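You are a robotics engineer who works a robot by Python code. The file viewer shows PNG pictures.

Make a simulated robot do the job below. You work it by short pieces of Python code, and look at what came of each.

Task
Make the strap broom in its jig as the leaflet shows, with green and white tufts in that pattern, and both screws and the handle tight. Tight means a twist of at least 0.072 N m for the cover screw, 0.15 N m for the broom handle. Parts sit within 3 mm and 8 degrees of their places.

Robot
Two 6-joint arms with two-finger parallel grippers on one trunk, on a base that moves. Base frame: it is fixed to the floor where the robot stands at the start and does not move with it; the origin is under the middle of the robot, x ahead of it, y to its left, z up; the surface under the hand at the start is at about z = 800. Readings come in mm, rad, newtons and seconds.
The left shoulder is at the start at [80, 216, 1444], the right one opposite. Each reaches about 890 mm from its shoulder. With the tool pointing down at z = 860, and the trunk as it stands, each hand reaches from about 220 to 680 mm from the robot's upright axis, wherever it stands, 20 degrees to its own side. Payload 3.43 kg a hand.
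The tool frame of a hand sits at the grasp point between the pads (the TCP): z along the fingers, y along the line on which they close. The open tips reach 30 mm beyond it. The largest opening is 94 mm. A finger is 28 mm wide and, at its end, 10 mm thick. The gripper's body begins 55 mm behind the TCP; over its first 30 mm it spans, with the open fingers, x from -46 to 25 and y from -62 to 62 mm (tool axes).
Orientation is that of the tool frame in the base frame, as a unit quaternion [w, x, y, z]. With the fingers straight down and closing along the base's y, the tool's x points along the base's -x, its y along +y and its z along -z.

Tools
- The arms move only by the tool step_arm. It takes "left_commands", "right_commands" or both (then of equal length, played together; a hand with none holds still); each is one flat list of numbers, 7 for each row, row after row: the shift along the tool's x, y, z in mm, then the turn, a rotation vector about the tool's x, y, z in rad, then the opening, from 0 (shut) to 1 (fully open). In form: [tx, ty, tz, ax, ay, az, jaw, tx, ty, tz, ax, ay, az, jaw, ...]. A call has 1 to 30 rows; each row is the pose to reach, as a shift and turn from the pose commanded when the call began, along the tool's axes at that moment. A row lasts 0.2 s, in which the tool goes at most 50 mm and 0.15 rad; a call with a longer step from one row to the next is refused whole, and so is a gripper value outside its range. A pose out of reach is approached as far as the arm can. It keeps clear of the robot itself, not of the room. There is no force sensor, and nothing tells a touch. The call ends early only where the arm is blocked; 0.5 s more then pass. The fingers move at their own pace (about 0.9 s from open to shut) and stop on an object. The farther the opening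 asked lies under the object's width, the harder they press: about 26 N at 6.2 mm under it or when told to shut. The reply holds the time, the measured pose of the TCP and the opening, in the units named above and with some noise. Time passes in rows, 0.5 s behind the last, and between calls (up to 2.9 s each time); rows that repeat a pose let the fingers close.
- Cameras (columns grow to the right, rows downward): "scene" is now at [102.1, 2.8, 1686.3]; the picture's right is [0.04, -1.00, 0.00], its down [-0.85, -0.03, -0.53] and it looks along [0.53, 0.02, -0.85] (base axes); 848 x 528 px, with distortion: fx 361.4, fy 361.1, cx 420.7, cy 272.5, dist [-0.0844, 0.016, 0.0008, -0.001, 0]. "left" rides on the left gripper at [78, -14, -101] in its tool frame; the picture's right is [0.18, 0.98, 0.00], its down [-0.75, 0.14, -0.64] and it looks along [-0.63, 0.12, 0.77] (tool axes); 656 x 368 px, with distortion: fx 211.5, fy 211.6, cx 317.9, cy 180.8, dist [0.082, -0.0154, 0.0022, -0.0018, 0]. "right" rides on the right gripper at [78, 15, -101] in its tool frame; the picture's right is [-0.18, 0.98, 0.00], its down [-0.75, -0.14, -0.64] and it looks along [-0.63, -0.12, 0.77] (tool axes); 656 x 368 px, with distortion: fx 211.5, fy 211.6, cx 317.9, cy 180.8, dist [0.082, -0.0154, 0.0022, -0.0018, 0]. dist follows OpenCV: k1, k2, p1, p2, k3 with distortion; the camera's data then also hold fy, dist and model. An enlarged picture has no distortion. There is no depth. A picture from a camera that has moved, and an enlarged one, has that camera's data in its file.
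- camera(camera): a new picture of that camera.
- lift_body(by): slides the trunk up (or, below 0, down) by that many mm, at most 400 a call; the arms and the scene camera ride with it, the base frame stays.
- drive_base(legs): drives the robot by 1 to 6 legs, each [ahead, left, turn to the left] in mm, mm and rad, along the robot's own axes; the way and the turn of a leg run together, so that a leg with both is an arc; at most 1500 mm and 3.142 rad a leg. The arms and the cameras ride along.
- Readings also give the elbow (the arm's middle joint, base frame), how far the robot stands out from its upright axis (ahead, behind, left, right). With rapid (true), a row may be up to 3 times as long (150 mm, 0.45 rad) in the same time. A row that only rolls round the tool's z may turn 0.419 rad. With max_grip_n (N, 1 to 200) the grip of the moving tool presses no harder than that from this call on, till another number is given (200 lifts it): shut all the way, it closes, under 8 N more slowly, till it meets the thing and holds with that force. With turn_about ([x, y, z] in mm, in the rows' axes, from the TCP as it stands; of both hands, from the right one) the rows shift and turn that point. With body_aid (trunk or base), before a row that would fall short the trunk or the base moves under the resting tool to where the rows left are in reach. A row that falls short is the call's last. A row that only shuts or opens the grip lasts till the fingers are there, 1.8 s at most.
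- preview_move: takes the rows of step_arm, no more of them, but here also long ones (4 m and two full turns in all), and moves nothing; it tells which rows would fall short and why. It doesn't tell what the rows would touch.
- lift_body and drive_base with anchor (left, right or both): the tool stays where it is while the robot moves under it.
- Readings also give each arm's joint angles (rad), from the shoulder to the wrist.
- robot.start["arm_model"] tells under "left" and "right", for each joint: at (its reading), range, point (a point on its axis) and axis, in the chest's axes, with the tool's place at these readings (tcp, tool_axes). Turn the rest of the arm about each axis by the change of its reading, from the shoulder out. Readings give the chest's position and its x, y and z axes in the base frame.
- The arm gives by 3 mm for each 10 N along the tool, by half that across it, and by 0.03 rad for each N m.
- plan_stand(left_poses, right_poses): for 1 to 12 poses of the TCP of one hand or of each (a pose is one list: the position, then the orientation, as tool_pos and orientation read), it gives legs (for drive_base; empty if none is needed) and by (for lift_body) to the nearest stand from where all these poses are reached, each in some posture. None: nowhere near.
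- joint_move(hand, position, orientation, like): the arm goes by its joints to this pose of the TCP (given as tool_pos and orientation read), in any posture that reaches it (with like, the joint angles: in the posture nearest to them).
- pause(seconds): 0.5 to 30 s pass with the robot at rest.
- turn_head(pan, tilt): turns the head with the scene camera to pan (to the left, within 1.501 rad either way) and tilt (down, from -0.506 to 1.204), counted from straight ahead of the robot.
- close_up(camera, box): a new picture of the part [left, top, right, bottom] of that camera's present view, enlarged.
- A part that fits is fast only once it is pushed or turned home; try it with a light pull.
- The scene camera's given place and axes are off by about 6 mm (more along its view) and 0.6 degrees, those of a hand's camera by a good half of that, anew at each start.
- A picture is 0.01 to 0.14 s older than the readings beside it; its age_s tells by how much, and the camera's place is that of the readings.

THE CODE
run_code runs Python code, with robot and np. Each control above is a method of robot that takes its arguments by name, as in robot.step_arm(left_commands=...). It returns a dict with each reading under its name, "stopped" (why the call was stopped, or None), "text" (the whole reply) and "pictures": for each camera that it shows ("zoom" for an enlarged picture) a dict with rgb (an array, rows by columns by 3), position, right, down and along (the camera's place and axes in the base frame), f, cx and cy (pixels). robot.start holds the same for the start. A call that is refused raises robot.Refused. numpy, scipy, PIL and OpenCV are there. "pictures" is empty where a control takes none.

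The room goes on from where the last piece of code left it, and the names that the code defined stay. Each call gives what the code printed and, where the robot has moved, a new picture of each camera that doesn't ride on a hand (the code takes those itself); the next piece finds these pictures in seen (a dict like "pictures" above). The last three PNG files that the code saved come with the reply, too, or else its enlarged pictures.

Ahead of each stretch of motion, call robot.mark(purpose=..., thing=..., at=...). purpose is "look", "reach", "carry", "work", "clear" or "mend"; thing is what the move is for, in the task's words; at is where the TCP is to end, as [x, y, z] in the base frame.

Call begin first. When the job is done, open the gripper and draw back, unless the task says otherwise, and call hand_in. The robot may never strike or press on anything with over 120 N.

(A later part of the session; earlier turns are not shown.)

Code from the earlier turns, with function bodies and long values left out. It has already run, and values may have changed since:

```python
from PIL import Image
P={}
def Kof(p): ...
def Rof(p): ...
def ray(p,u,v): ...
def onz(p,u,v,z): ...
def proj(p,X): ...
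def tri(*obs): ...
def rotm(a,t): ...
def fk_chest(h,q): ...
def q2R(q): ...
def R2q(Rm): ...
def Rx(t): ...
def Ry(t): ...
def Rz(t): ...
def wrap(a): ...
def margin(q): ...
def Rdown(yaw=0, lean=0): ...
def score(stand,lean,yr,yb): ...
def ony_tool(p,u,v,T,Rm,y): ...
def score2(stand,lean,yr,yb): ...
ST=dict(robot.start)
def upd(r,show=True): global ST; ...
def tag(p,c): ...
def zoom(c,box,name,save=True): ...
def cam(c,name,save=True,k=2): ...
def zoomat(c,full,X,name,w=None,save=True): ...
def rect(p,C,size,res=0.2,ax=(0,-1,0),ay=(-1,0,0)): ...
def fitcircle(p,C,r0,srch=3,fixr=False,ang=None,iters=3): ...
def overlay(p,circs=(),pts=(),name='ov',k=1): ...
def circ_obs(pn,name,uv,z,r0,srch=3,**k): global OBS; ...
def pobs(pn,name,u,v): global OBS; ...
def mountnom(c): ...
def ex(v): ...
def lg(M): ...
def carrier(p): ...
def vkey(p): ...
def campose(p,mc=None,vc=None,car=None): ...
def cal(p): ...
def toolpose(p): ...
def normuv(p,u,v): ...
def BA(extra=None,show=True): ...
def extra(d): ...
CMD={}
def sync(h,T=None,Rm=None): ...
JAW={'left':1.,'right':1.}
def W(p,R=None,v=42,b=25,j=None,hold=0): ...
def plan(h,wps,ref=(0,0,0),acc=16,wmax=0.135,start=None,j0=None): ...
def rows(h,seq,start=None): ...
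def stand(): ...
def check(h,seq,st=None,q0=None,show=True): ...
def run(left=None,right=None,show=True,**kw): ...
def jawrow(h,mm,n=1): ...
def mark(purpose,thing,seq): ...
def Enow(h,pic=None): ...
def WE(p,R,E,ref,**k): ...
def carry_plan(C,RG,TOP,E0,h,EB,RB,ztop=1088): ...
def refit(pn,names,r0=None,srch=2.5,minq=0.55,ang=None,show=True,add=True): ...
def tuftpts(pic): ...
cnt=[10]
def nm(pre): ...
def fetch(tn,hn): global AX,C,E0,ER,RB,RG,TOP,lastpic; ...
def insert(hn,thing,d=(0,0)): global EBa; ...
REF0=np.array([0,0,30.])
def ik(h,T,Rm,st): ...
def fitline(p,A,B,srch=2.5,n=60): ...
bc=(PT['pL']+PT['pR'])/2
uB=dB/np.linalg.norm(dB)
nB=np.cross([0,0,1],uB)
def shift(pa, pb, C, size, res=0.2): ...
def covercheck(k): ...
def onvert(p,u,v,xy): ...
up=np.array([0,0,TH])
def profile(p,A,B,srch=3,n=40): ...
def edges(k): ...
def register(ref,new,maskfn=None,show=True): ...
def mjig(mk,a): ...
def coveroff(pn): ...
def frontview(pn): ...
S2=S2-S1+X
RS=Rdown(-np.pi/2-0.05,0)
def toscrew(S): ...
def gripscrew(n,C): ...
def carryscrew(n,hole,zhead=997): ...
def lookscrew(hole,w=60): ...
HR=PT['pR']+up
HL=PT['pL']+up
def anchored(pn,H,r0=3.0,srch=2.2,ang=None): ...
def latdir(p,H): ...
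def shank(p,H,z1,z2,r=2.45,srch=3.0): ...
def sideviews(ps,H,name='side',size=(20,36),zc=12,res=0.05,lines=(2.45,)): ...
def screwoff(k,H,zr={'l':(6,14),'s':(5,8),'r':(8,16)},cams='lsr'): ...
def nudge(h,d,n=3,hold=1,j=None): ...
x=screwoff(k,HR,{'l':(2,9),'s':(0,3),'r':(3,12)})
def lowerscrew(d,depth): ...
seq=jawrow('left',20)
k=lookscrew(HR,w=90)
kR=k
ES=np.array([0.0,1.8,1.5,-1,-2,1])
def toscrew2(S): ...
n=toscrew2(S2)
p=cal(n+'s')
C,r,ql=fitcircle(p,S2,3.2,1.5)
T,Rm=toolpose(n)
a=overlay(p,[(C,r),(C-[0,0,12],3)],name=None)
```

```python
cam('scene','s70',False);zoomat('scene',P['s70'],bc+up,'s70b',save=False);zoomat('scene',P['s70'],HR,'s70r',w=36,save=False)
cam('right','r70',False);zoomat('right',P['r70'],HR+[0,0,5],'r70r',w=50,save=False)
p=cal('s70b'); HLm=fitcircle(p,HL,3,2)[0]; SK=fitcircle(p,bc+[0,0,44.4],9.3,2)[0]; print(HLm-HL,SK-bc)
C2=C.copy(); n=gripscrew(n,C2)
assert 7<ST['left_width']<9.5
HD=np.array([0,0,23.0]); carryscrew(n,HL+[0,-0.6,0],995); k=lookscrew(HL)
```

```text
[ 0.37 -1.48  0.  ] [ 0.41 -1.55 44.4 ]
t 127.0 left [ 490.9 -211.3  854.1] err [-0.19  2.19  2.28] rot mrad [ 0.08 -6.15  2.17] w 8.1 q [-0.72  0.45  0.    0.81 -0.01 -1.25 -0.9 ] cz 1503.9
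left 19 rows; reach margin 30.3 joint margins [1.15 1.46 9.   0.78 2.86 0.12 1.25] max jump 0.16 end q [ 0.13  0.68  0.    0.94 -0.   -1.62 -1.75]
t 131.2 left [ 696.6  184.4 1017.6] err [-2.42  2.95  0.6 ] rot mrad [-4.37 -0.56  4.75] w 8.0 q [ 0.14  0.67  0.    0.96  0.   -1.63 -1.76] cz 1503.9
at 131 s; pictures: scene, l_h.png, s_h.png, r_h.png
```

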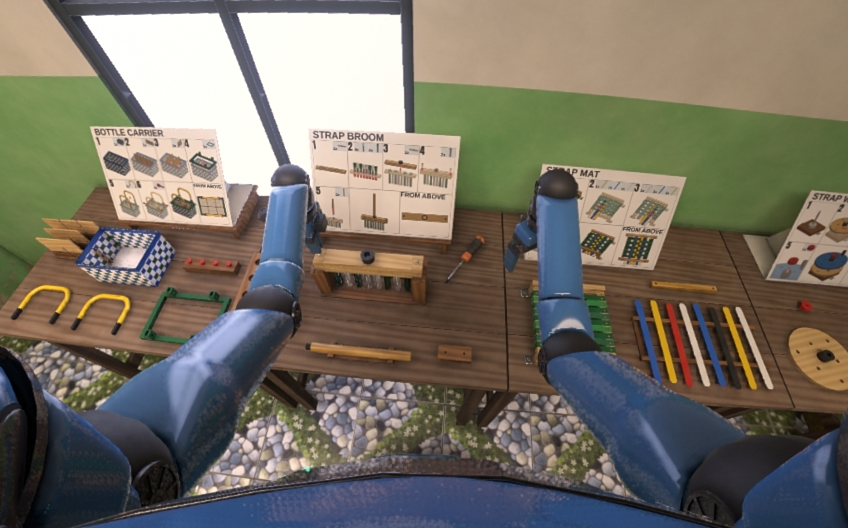

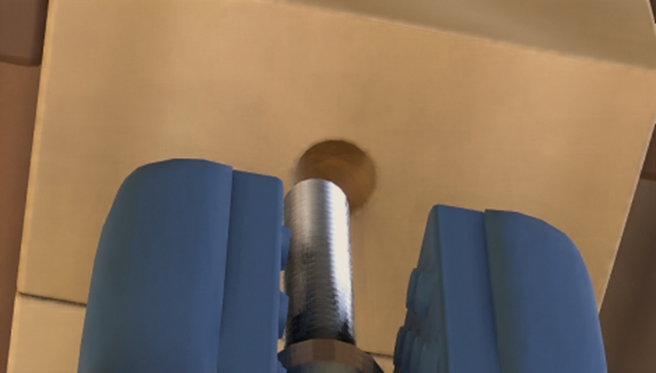

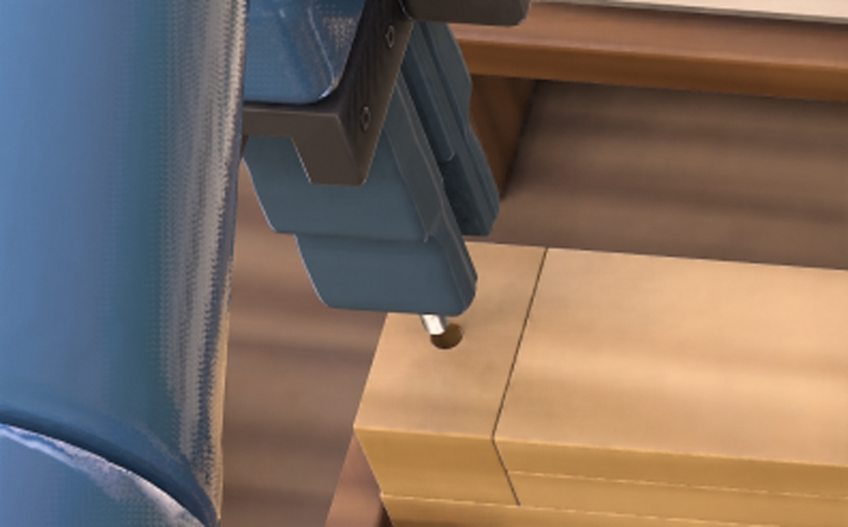

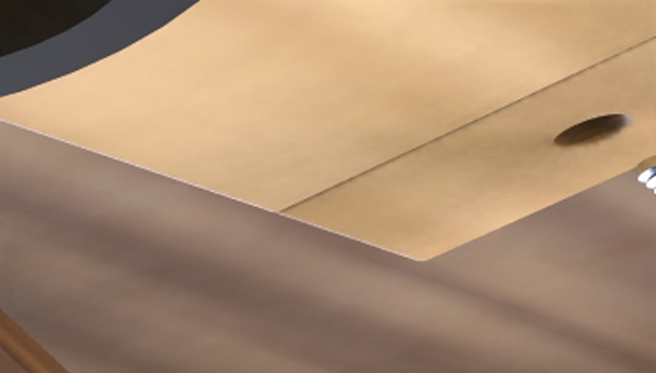

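```python
x=screwoff(k,HL,{'l':(4,12),'s':(3,6)},'ls')
```

```text
l hole bias [-0.33 -0.5 ] 3.11 0.81 lateral [-0.99 -0.13] 1.44 r 2.4
s hole bias [ 0.25 -1.58] 3.06 0.74 lateral [ 0.47 -0.88] 2.16 r 2.35
offset [-1.07 -3.02] res [ 0. -0.]
at 131 s; pictures: side.png
```

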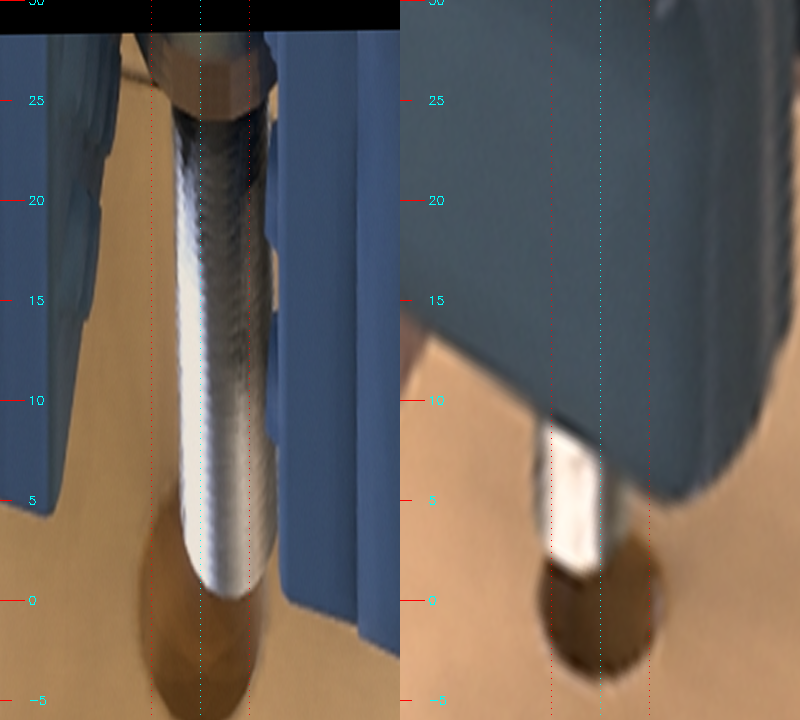

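```python
seq=nudge('left',[1.3,-0.3,-3.6],3,0); mark('carry','cover screw',seq); run(left=seq)
k=lookscrew(HL); x=screwoff(k,HL,{'l':(2,9),'s':(1,4)},'ls')
```

```text
t 132.1 left [ 699.2  183.5 1014.6] err [-1.12  2.35  1.2 ] rot mrad [-4.37 -0.56  4.75] w 8.0 q [ 0.14  0.68  0.    0.93  0.   -1.61 -1.76] cz 1503.9
l hole bias [ 0.42 -1.45] 2.71 0.61 lateral [-0.99 -0.11] -0.15 r 2.4
s hole bias [ 0.66 -0.34] 1.61 0.62 lateral [ 0.47 -0.88] 0.75 r 2.3
offset [ 0.23 -0.73] res [-0.  0.]
at 132 s; pictures: scene, s_h.png, r_h.png, side.png
```

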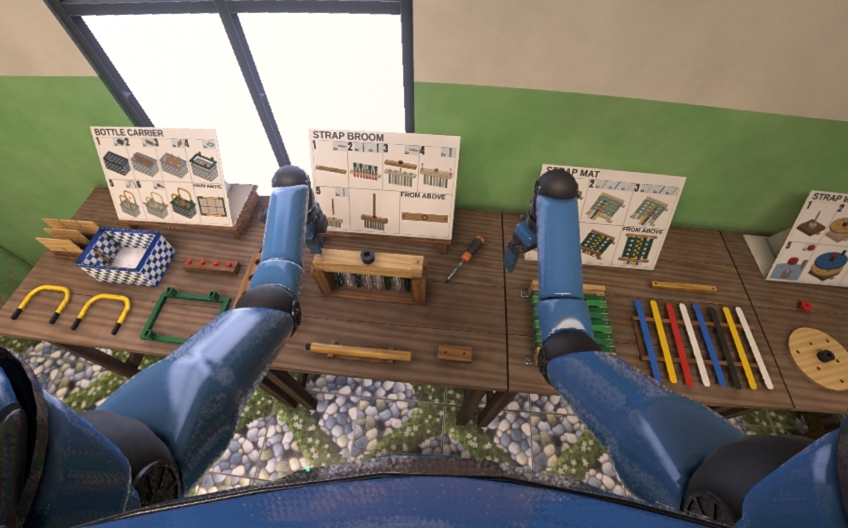

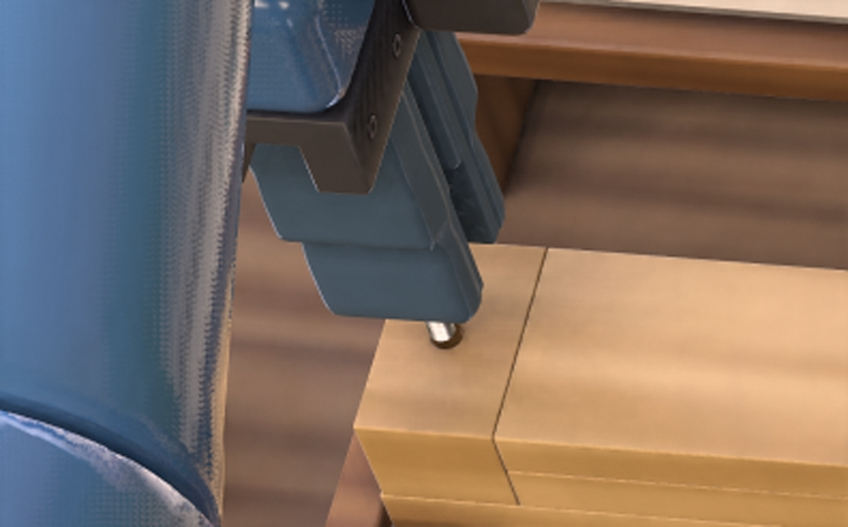

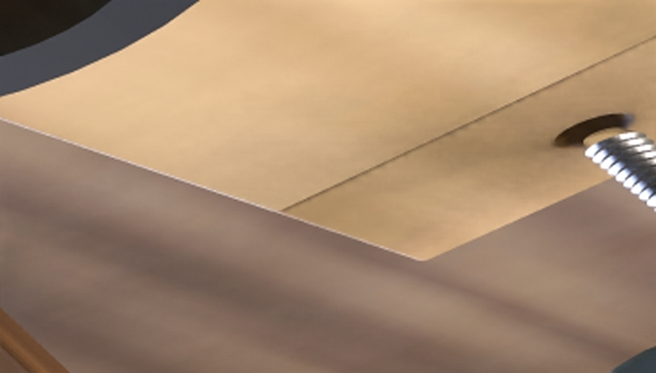

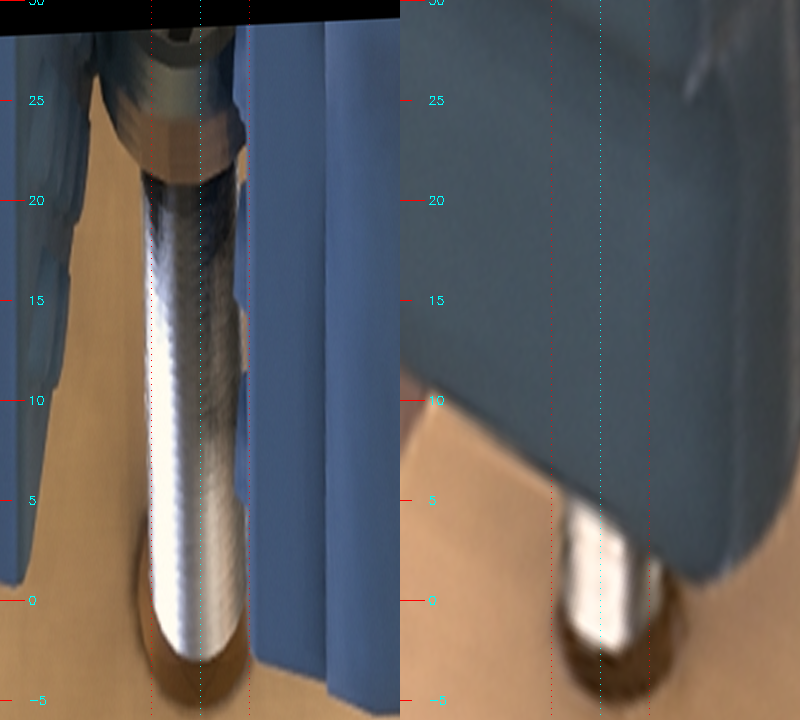

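```python
lowerscrew([0,-0.1],23.8)
k=lookscrew(HL,w=90); T,Rm=toolpose('l'+k); print(T+Rm@REF0-HL)
```

```text
t 133.6 left [699.7 185.5 990.4] err [-0.62  4.45  0.8 ] rot mrad [-4.37 -0.56  4.75] w 8.0 q [ 0.14  0.69  0.    0.83  0.   -1.52 -1.76] cz 1503.9
[ 1.55 -0.02  1.79]
at 134 s; pictures: scene, l_h.png, s_h.png, r_h.png
```

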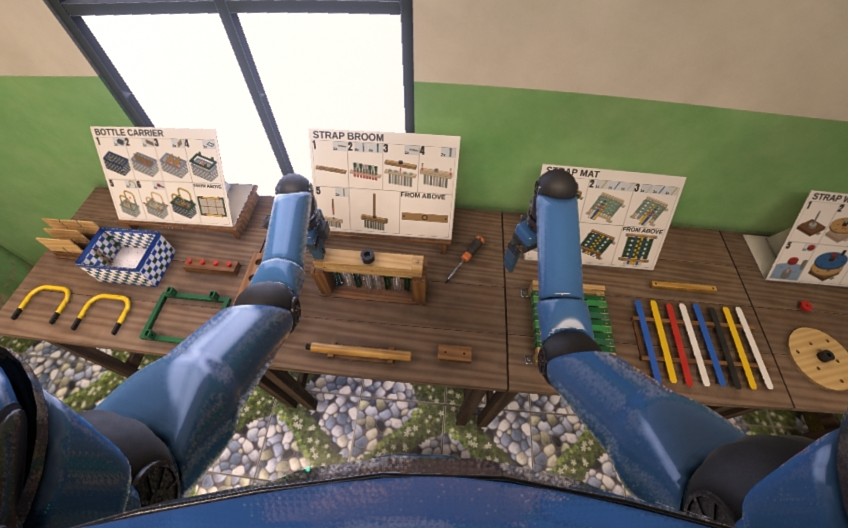

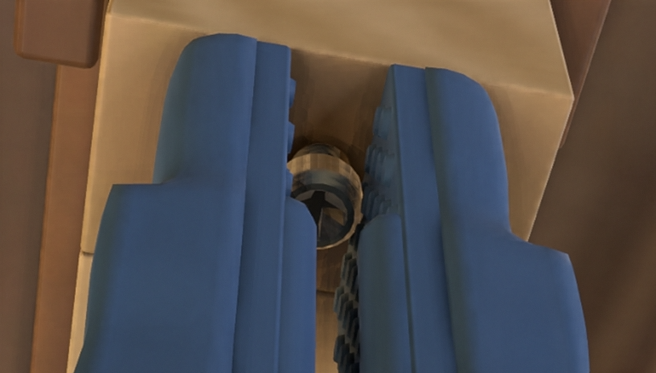

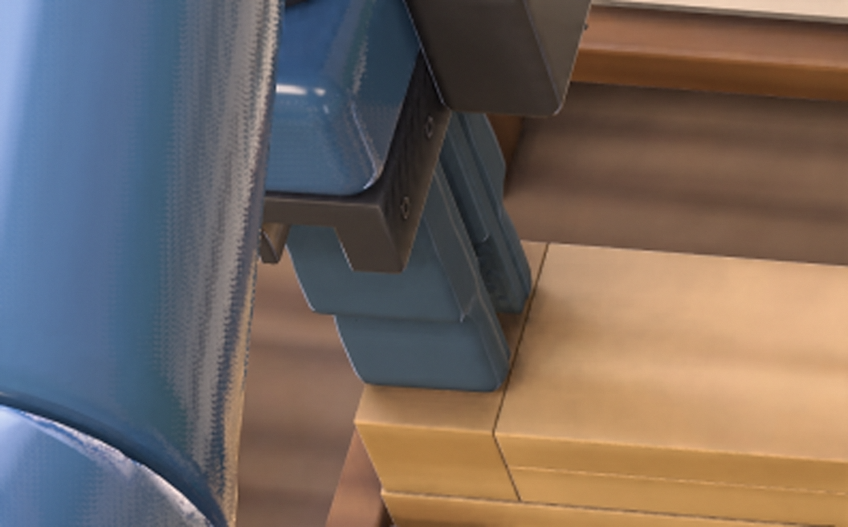

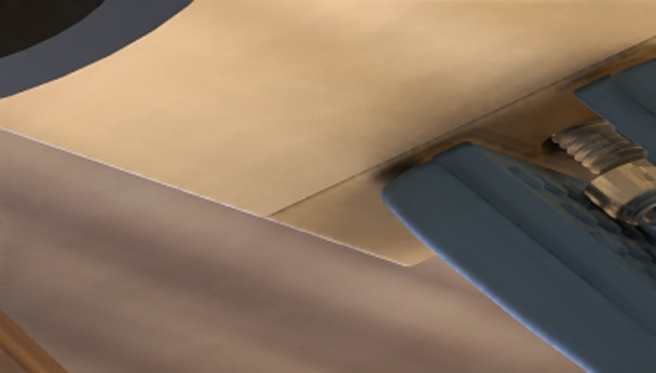

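```python
print(k,cnt)
def frontL(pn,s=-130): return rect(cal(pn),bc+s*uB-23*nB+[0,0,5],(40,50),0.1,ax=uB,ay=(0,0,-1))
def seam(k):
    zoomat('scene',P['s'+k],bc+up,'s%sb'%k,save=False); ps=cal('s%sb'%k)
    for a_,b_ in ((-142,-100),(-60,-20),(30,70),(95,135)):
        A,B,ql=fitline(ps,bc+up-23*nB+a_*uB,bc+up-23*nB+b_*uB,2.5); s,g=profile(ps,bc-23*nB+a_*uB,bc-23*nB+b_*uB)
        print(a_,'front top',round((A-bc)@nB+23,2),round((B-bc)@nB+23,2),round(ql,2),g[8:24].round().astype(int))
    print('drift',shift(cal('s1_h'),ps,[645,-88,926],(40,20)),shift(cal('s1_h'),ps,[668,190,926],(36,12)))
ps=cal('s70b')
for a_,b_ in ((-142,-100),(-60,-20),(30,70),(95,135)):
    A,B,ql=fitline(ps,bc+up-23*nB+a_*uB,bc+up-23*nB+b_*uB,2.5); s,g=profile(ps,bc-23*nB+a_*uB,bc-23*nB+b_*uB); print('before',a_,round((A-bc)@nB+23,2),round((B-bc)@nB+23,2),g[8:24].round().astype(int))
print(shift(cal('s1_h'),ps,[645,-88,926],(40,20)),shift(cal('s1_h'),ps,[668,190,926],(36,12)))
seam(k)
Image.fromarray(np.hstack([frontL('s70b'),frontL('s%sb'%k),frontL('s70b',130),frontL('s%sb'%k,130)])).save('cmp.png')
```

```text
71 [71]
before -142 0.54 0.42 [130 132 134 136 138 140 143 148 155 161 163 161 156 150 146 144]
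before -60 0.48 0.61 [158 158 158 158 158 158 159 161 165 169 169 165 157 148 142 139]
before 30 0.69 0.79 [143 143 142 141 140 139 139 141 144 148 151 151 148 145 143 141]
before 95 0.88 0.8 [130 131 132 133 134 135 137 140 145 152 157 158 153 145 138 132]
(array([-0.25, -0.21,  0.  ]), 0.919202446937561) (array([-0.18, -0.12,  0.  ]), 0.9146952629089355)
-142 front top 2.73 1.17 0.37 [118 119 121 122 124 125 127 129 132 137 144 149 151 148 140 131]
-60 front top 1.39 1.51 0.88 [144 144 144 143 143 143 143 143 145 147 149 149 146 139 130 121]
30 front top 1.39 1.52 0.95 [130 130 129 129 128 127 126 126 127 129 132 133 132 129 125 122]
95 front top 1.46 1.25 0.88 [118 119 120 121 123 124 125 126 128 132 138 143 146 145 140 133]
drift (array([-0.24, -0.3 ,  0.  ]), 0.8847272992134094) (array([-0.16, -0.11,  0.  ]), 0.8995323181152344)
at 134 s; pictures: cmp.png
```

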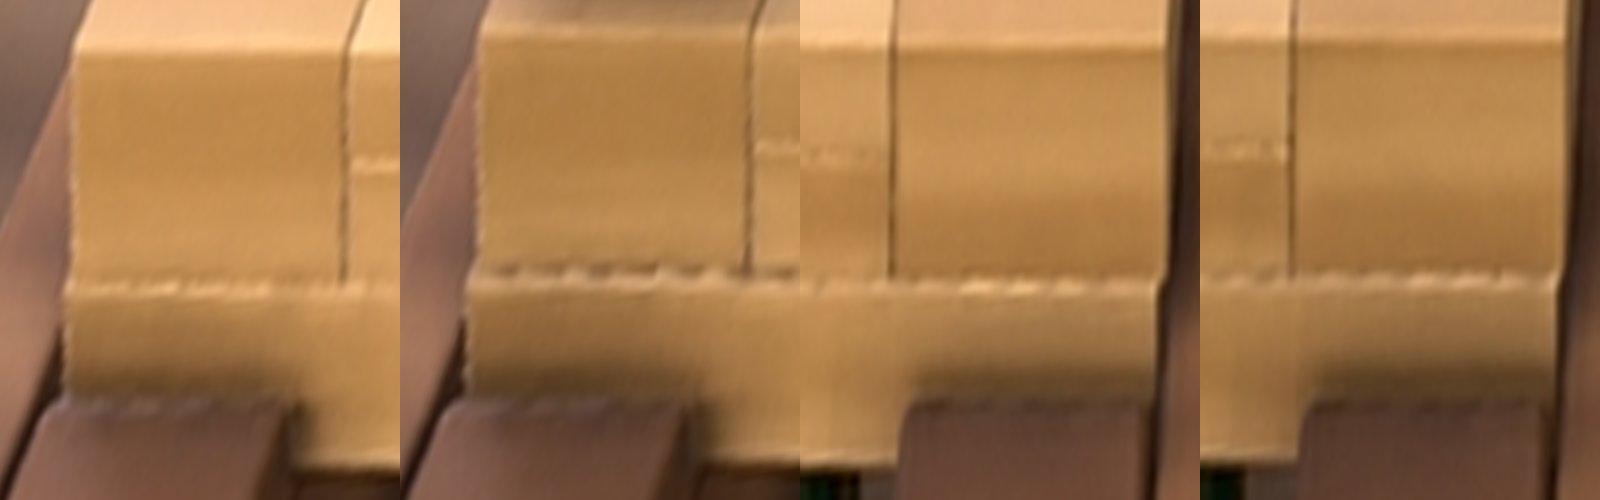

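```python
seq=nudge('left',[-1.8,0.6,0],2,1); mark('mend','cover',seq); run(left=seq)
k0=k; k=lookscrew(HL,w=90); T,Rm=toolpose('l'+k); print(T+Rm@REF0-HL); seam(k)
Image.fromarray(np.hstack([frontL('s%sb'%k0),frontL('s%sb'%k),frontL('s%sb'%k0,130),frontL('s%sb'%k,130)])).save('cmp.png')
```

```text
t 134.8 left [697.2 183.8 990.7] err [-1.32  2.15  1.1 ] rot mrad [-4.38 -0.55  1.92] w 8.2 q [ 0.14  0.68  0.    0.85  0.   -1.53 -1.76] cz 1503.9
[-0.9  -1.44  1.94]
-142 front top 0.8 -0.82 0.32 [131 134 139 146 152 156 155 151 145 138 135 134 135 136 137 138]
-60 front top 0.05 0.34 0.87 [143 143 143 144 145 148 149 149 145 140 133 127 124 124 125 127]
30 front top 0.7 1.06 0.95 [129 129 128 127 126 126 127 129 132 134 134 133 130 128 128 128]
95 front top 1.16 1.35 0.92 [118 119 120 122 123 124 125 126 129 133 139 144 146 144 138 131]
drift (array([-0.19, -0.28,  0.  ]), 0.8724408149719238) (array([-0.3 , -0.08,  0.  ]), 0.888984739780426)
at 135 s; pictures: scene, s_h.png, r_h.png, cmp.png
```

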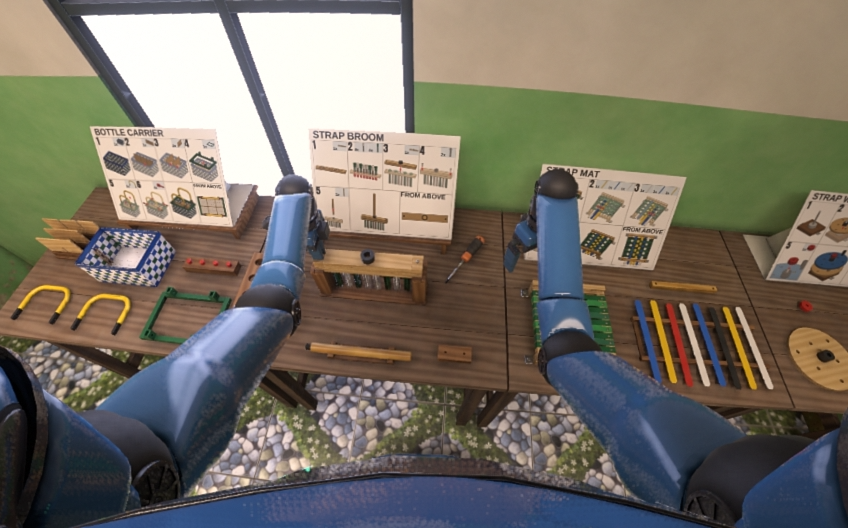

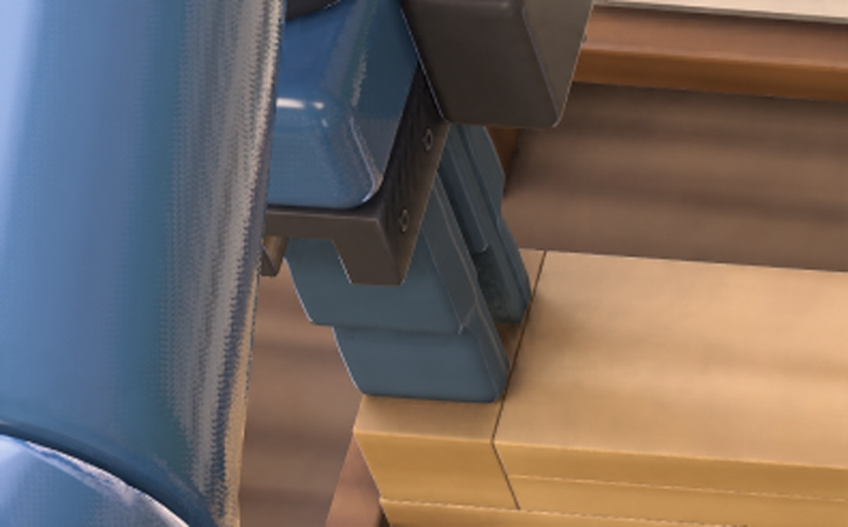

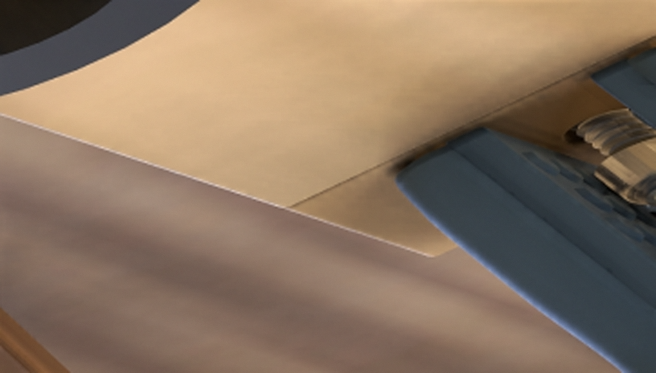

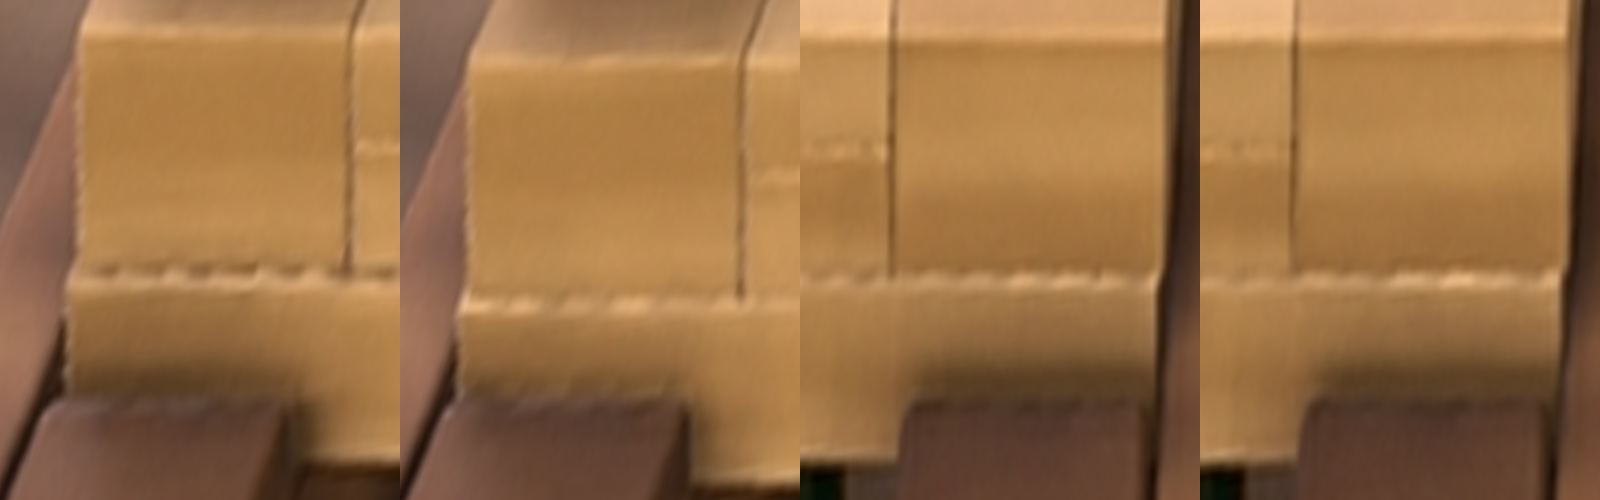

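```python
seq=jawrow('left',24); mark('clear','cover screw',seq); run(left=seq)
k=lookscrew(HL,w=90); kL=k
zoomat('right',P['r'+k],HR+[0,0,5],'r%sr'%k,w=50,save=False)
p1=cal('r%sr'%k);p2=cal('r%sh'%k)
sideviews([p1,p2,cal('l%sh'%k)],HR,name=None) if False else None
a=rect(p1,HR+[0,0,5],(24,20),0.04,ax=latdir(p1,HR),ay=(0,0,-1)); b=rect(p2,HL+[0,0,5],(24,20),0.04,ax=latdir(p2,HL),ay=(0,0,-1))
Image.fromarray(np.hstack([a,b])).save('cmp.png')
```

```text
t 135.6 left [697.3 184.  990.1] err [-1.22  2.35  0.5 ] rot mrad [-3.   -2.01  4.75] w 24.6 q [ 0.14  0.68  0.    0.85  0.   -1.53 -1.76] cz 1503.9
at 136 s; pictures: scene, s_h.png, r_h.png, cmp.png
```

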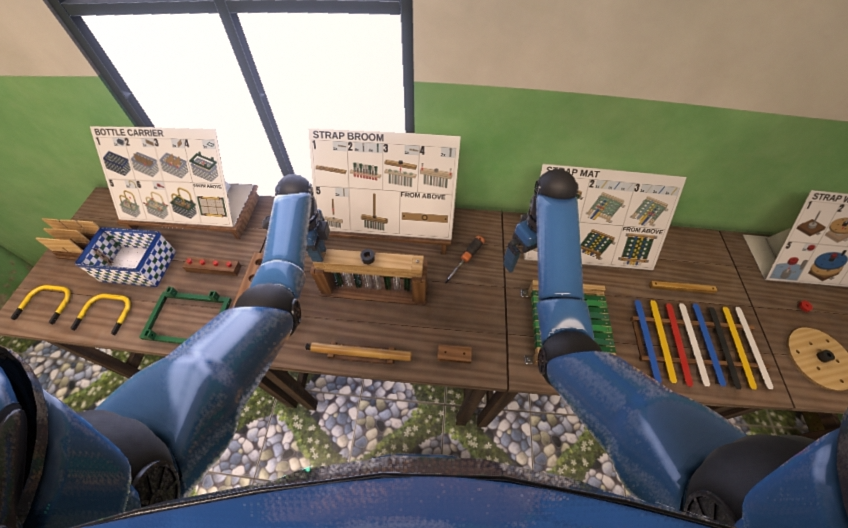

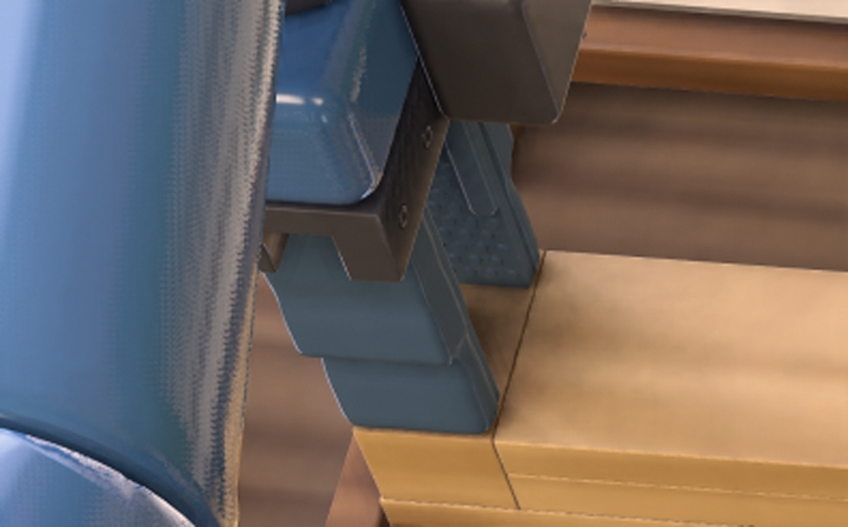

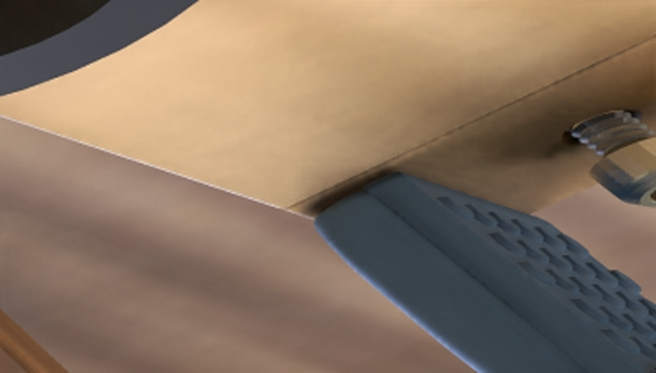

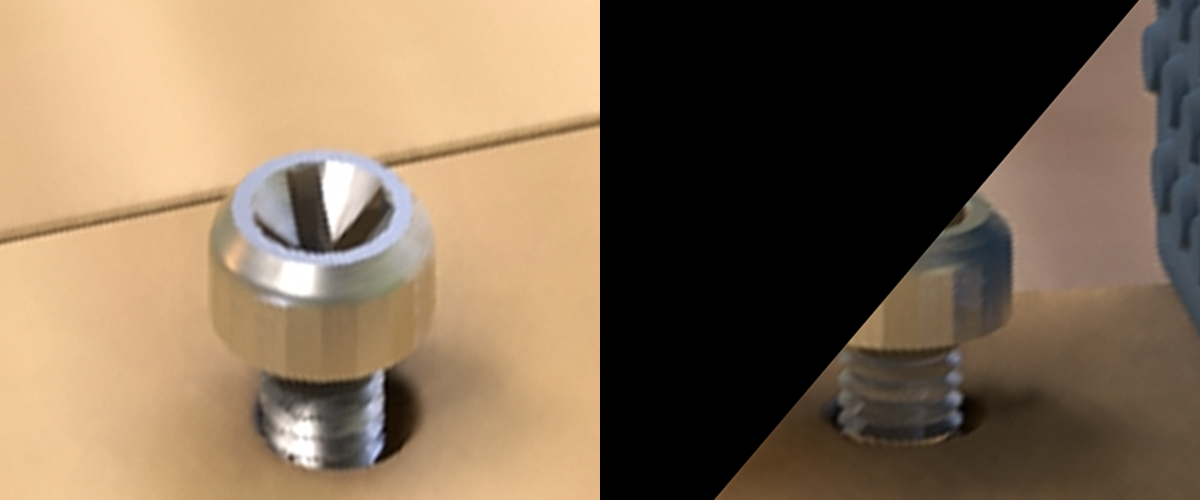

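```python
cam('scene','s80',False); cam('left','l80'); 
T,Rm=toolpose('r'+kL)
zoomat('scene',P['s80'],T+[0,0,70],'s80hand',w=150,save=False)
cpos=T+Rm@[78,15,-101]
overlay(cal('s80hand'),[],[cpos,T+Rm@[-46,0,-85],T+Rm@[0,0,30],T+Rm@[25,62,-55],T+Rm@[-25,62,-55]],name='s80hand')
print(proj(cal('s0'),[477.8,-67.3,1099.8]))
pd=cal('s51d'); pr=cal('r51d'); Image.fromarray(P['r51d']['rgb']).resize((1312,746),Image.LANCZOS).save('r51d.png')
for z in (798.5,830,850,860): print(z,'stand corner top',onz(pd,330,165,z),'foot',onz(pd,287,256,z),'sheet',onz(pd,332,134,z))
print('jig',onz(pd,134,303,926),onz(pd,99,303,926))
```

```text
[465.22 272.9 ]
798.5 stand corner top [ 870.75 -179.8   798.5 ] foot [ 826.26 -162.82  798.5 ] sheet [ 886.14 -180.72  798.5 ]
830 stand corner top [ 846.95 -177.36  830.  ] foot [ 803.94 -160.94  830.  ] sheet [ 861.83 -178.25  830.  ]
850 stand corner top [ 831.84 -175.81  850.  ] foot [ 789.77 -159.75  850.  ] sheet [ 846.39 -176.68  850.  ]
860 stand corner top [ 824.28 -175.03  860.  ] foot [ 782.68 -159.16  860.  ] sheet [ 838.67 -175.9   860.  ]
jig [ 715.05 -104.63  926.  ] [714.63 -93.06 926.  ]
at 136 s; pictures: l80.png, s80hand.png, r51d.png
```

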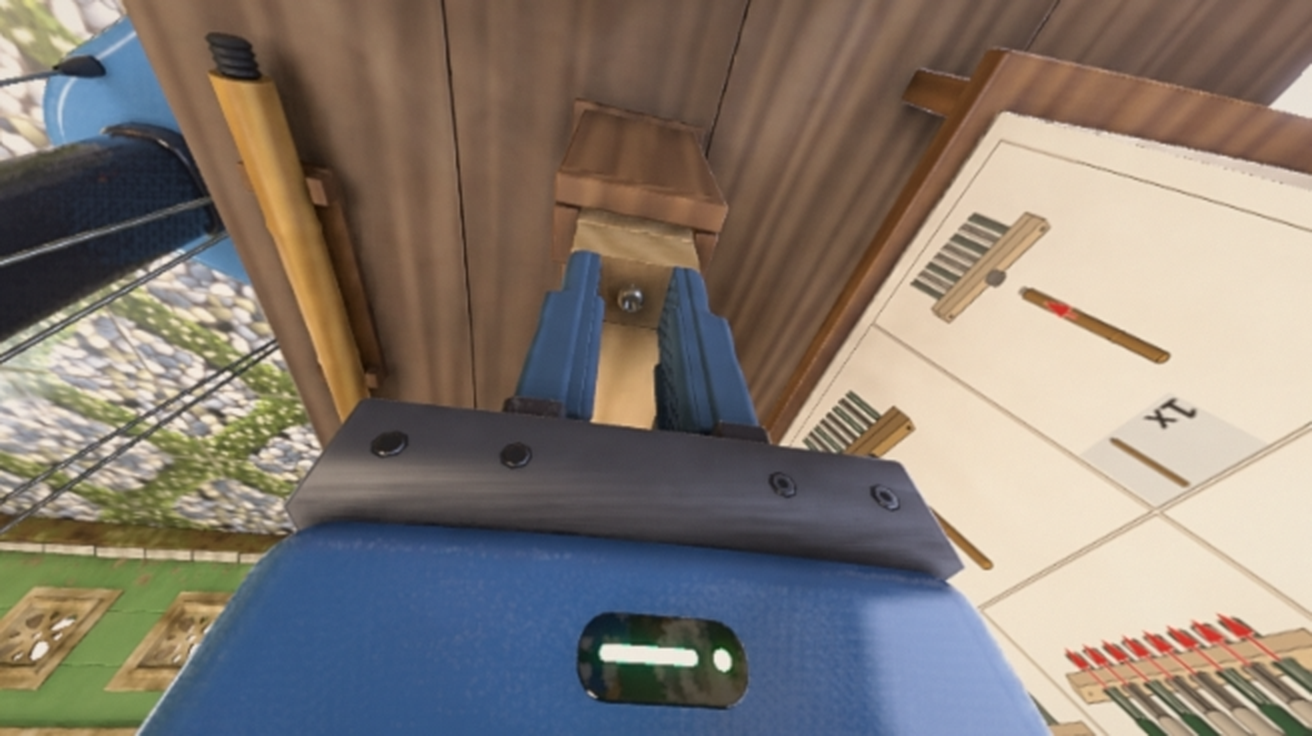

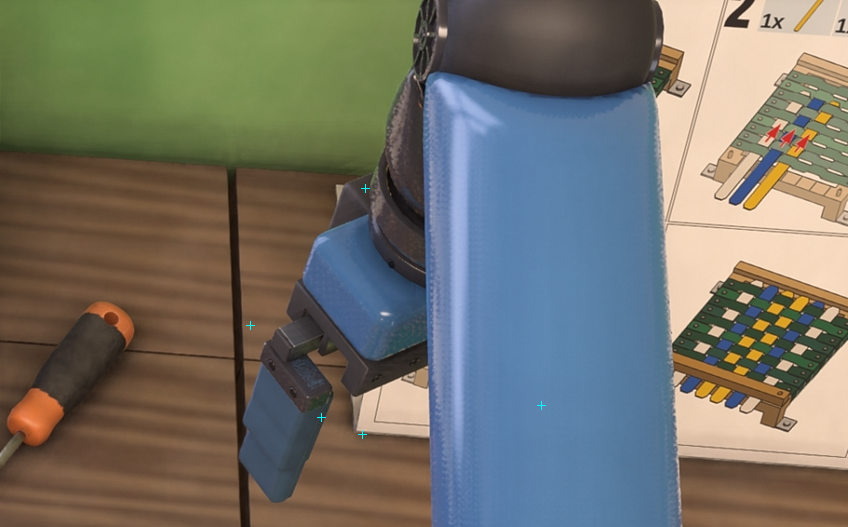

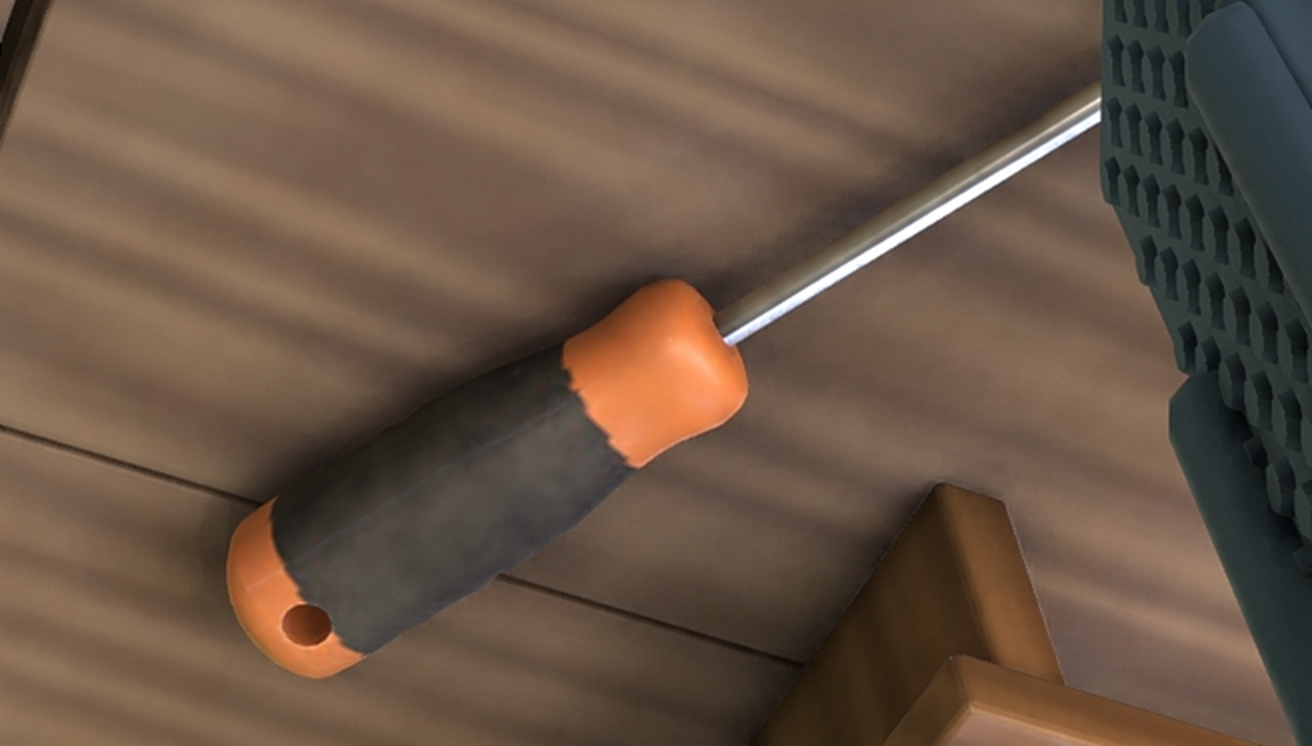

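```python
hf=lambda u,v:(u/2-.25,v/2-.25)
J,e=tri((pd,434.5,303),(pr,*hf(722,331))); print('junction',J,e)
Hh,e=tri((pd,574,126),(pr,*hf(307,625))); print('hang hole',Hh,e)
K1,e=tri((pd,329,165),(pr,*hf(970,704))); print('board top corner',K1,e); print('foot',tri((pd,286,256),(pr,*hf(940,483))))
print('tip',tri((pd,281,495),(cal('r1_c'),350,319.5),(cal('r_drv'),294,112)),onz(pd,281,495,799.5))
s80=cal('s80'); r1=cal('r1')
print('sheet top right',tri((cal('s0'),504,105),(cal('s1'),459,136),(cal('l4'),1100/2,587/2)), 'bottom right',tri((pd,332,134),(cal('l4'),790/2,243/2)))
# handle outline in the scene picture, on the plane through the axis facing the camera
tip=onz(pd,281,495,799.8); a=(J-tip)/np.linalg.norm(J-tip); print(tip,a,np.linalg.norm(J-tip))
ims=[]
for p in (pd,pr):
    v=J-p['position']; lat=np.cross(a,v); lat/=np.linalg.norm(lat)
    im=rect(p,J+a*5,(240,50),0.2,ax=a,ay=lat).copy()
    for s in range(-110,121,10): im[:8 if s%50 else 20,int(600+(s-5)/0.2)]=(0,255,255)
    for t in (-15,0,15): im[int(125+t/0.2),::8]=(255,0,0)
    ims.append(im)
Image.fromarray(np.vstack(ims)).save('drv.png')
```

```text
junction [ 800.75 -218.07  807.54] [0.53, 0.53]
hang hole [ 869.89 -271.41  829.58] [0.39, 0.39]
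board top corner [ 819.05 -174.12  868.05] [0.69, 0.69]
foot (array([ 824.91, -162.3 ,  800.78]), [0.23, 0.23])
tip (array([ 717.58, -160.49,  802.41]), [0.94, 0.69, 0.26]) [ 718.24 -160.47  799.5 ]
sheet top right (array([ 980.94, -183.19, 1134.37]), [2.64, 1.5, 1.19]) bottom right (array([ 842.48, -176.99,  860.05]), [3.19, 3.19])
[ 718.06 -160.45  799.8 ] [ 0.82 -0.57  0.08] 101.08098083692532
at 136 s; pictures: drv.png
```

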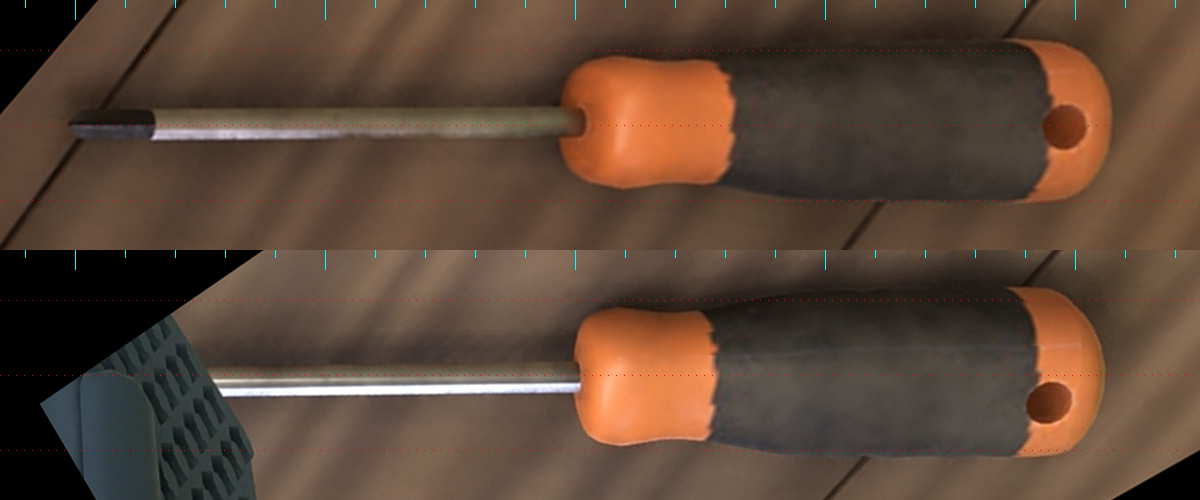

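```python
az=np.arctan2(-0.571,0.816); aD=np.array([np.cos(az)*0.996,np.sin(az)*0.996,0.09]); TIP0=np.array([718,-160.4,801.5]); JD=TIP0+100*aD; GD=JD+17*aD; print(JD,GD,az)
st=stand(); print(st)
for dx in (0,-20,-40,-65,-80):
    s_=(st[0]+dx,st[1],0,1506); out=[]
    for nme,xy,zs in (('L',HL,(1130,1152)),('R',HR,(1130,1152)),('handle',bc,(1205,1235))):
        for z in zs:
            s,m=ik('left',[xy[0],xy[1],z],Rdown(0,0),s_); out.append((nme,z,round(float(m)),round(float(margin(s[0])[5]),3) if s else None))
    print(dx,out)
for be in (0.25,0.3,0.35):
    Rm=Rdown(az,be); T=np.array([GD[0],GD[1],801+14*np.sin(be)])-Rm@[0,0,30]
    print(be,[(dx,cz,round(float(ik('right',T,Rm,(st[0]+dx,st[1],0,cz))[1]))) for dx in (0,-20,40) for cz in (1200,1240,1280,1320)])
```

```text
[ 799.6 -217.5  810.5] [ 813.48 -227.21  812.03] -0.6105614501190797
(50.4, -110.7, np.float64(-0.0004999999583333395), 1503.9)
0 [('L', 1130, 85, 0.068), ('L', 1152, 91, 0.013), ('R', 1130, 77, 0.093), ('R', 1152, 83, 0.038), ('handle', 1205, 113, -0.138), ('handle', 1235, 117, -0.202)]
-20 [('L', 1130, 66, 0.125), ('L', 1152, 72, 0.07), ('R', 1130, 58, 0.151), ('R', 1152, 64, 0.095), ('handle', 1205, 93, -0.084), ('handle', 1235, 97, -0.147)]
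-40 [('L', 1130, 47, 0.192), ('L', 1152, 53, 0.135), ('R', 1130, 40, 0.221), ('R', 1152, 46, 0.163), ('handle', 1205, 74, -0.024), ('handle', 1235, 78, -0.087)]
-65 [('L', 1130, 23, 0.302), ('L', 1152, 29, 0.239), ('R', 1130, 17, 0.341), ('R', 1152, 22, 0.274), ('handle', 1205, 49, 0.064), ('handle', 1235, 53, 0.001)]
-80 [('L', 1130, 9, 0.404), ('L', 1152, 14, 0.327), ('R', 1130, 3, 0.473), ('R', 1152, 8, 0.376), ('handle', 1205, 34, 0.129), ('handle', 1235, 38, 0.065)]
0.25 [(0, 1200, 13), (0, 1240, 2), (0, 1280, -11), (0, 1320, -26), (-20, 1200, -6), (-20, 1240, -17), (-20, 1280, -30), (-20, 1320, -44), (40, 1200, 51), (40, 1240, 39), (40, 1280, 25), (40, 1320, 9)]
0.3 [(0, 1200, 20), (0, 1240, 9), (0, 1280, -5), (0, 1320, -20), (-20, 1200, 1), (-20, 1240, -10), (-20, 1280, -23), (-20, 1320, -38), (40, 1200, 58), (40, 1240, 45), (40, 1280, 31), (40, 1320, 15)]
0.35 [(0, 1200, 26), (0, 1240, 15), (0, 1280, 1), (0, 1320, -15), (-20, 1200, 8), (-20, 1240, -4), (-20, 1280, -17), (-20, 1320, -33), (40, 1200, 64), (40, 1240, 51), (40, 1280, 37), (40, 1320, 20)]
at 136 s; pictures: none, as the robot has not moved
```

```python
BE=0.3; RP=Rdown(az,BE); PICK=np.array([GD[0],GD[1],801.2+14*np.sin(BE)]); PICK[:2]+= (GD[2]-PICK[2])*np.tan(BE)*np.array([np.cos(az),np.sin(az)])
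TP=PICK-RP@REF0; GIN=RP.T@(GD-TP); AIN=RP.T@aD; print(TP,GIN,AIN)
hi=(st[0],st[1],0,1506); lo=(st[0],st[1],0,1232)
def hand_poses(G,e):
    a=np.array([0,np.cos(e),np.sin(e)]); RR=Rx(e-0.09)@Rz(np.pi/2-az)@RP; RL=Rx(-(np.pi/2-e))@Rdown(0,0)
    return a,RR,np.array(G)-RR@GIN,RL,np.array(G)+55*a
for G in ([560,-130,1160],[580,-130,1130],[540,-130,1130]):
  for e in (0.5,0.7,0.9):
    a,RR,TRh,RL,TLh=hand_poses(G,e)
    print(G,e,'R',ik('right',TRh,RR,hi)[0][0],'L',ik('left',TLh,RL,hi)[0][0],'Lwait',ik('left',TLh+110*a,RL,hi)[0][0][4:])
print(ik('right',TP,RP,lo))
```

```text
[ 807.91 -223.32  834.  ] [-0.    0.   22.99] [-0.98 -0.    0.21]
[560, -130, 1160] 0.5 R [-0.11  0.33  0.    1.86  0.78 -1.97 -1.06] L [-0.02  0.27  0.    1.79  1.12 -1.79  0.45] Lwait [ 1.26 -2.01  0.51]
[560, -130, 1160] 0.7 R [-0.04  0.29  0.    1.82  0.97 -1.86 -1.11] L [-0.08  0.32  0.    1.86  0.93 -1.9   0.54] Lwait [ 1.1  -2.12  0.64]
[560, -130, 1160] 0.9 R [ 0.02  0.25  0.    1.75  1.15 -1.77 -1.19] L [-0.17  0.39  0.    1.89  0.75 -2.02  0.59] Lwait [ 0.93 -2.26  0.72]
[580, -130, 1130] 0.5 R [-0.11  0.35  0.    1.74  0.75 -1.89 -1.15] L [-0.01  0.3   0.    1.66  1.1  -1.74  0.35] Lwait [ 1.2  -1.97  0.4 ]
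[580, -130, 1130] 0.7 R [-0.04  0.31  0.    1.69  0.94 -1.8  -1.21] L [-0.08  0.34  0.    1.74  0.91 -1.83  0.44] Lwait [ 1.04 -2.07  0.52]
[580, -130, 1130] 0.9 R [ 0.02  0.28  0.    1.6   1.13 -1.72 -1.29] L [-0.16  0.39  0.    1.78  0.72 -1.94  0.51] Lwait [ 0.87 -2.19  0.61]
[540, -130, 1130] 0.5 R [-0.12  0.25  0.    1.89  0.76 -1.92 -1.1 ] L [-0.02  0.19  0.    1.8   1.1  -1.76  0.38] Lwait [ 1.23 -2.    0.44]
[540, -130, 1130] 0.7 R [-0.04  0.21  0.    1.83  0.95 -1.82 -1.17] L [-0.09  0.24  0.    1.88  0.92 -1.85  0.49] Lwait [ 1.08 -2.1   0.58]
[540, -130, 1130] 0.9 R [ 0.02  0.17  0.    1.75  1.14 -1.74 -1.26] L [-0.18  0.3   0.    1.93  0.73 -1.97  0.56] Lwait [ 0.9  -2.23  0.68]
([array([-0.22,  1.01,  0.  ,  0.56, -0.22, -1.36,  0.85]), array([-0.22,  1.01,  0.  ,  0.56,  2.92,  1.36, -2.29])], np.float64(9.71348494565268))
at 136 s; pictures: none, as the robot has not moved
```

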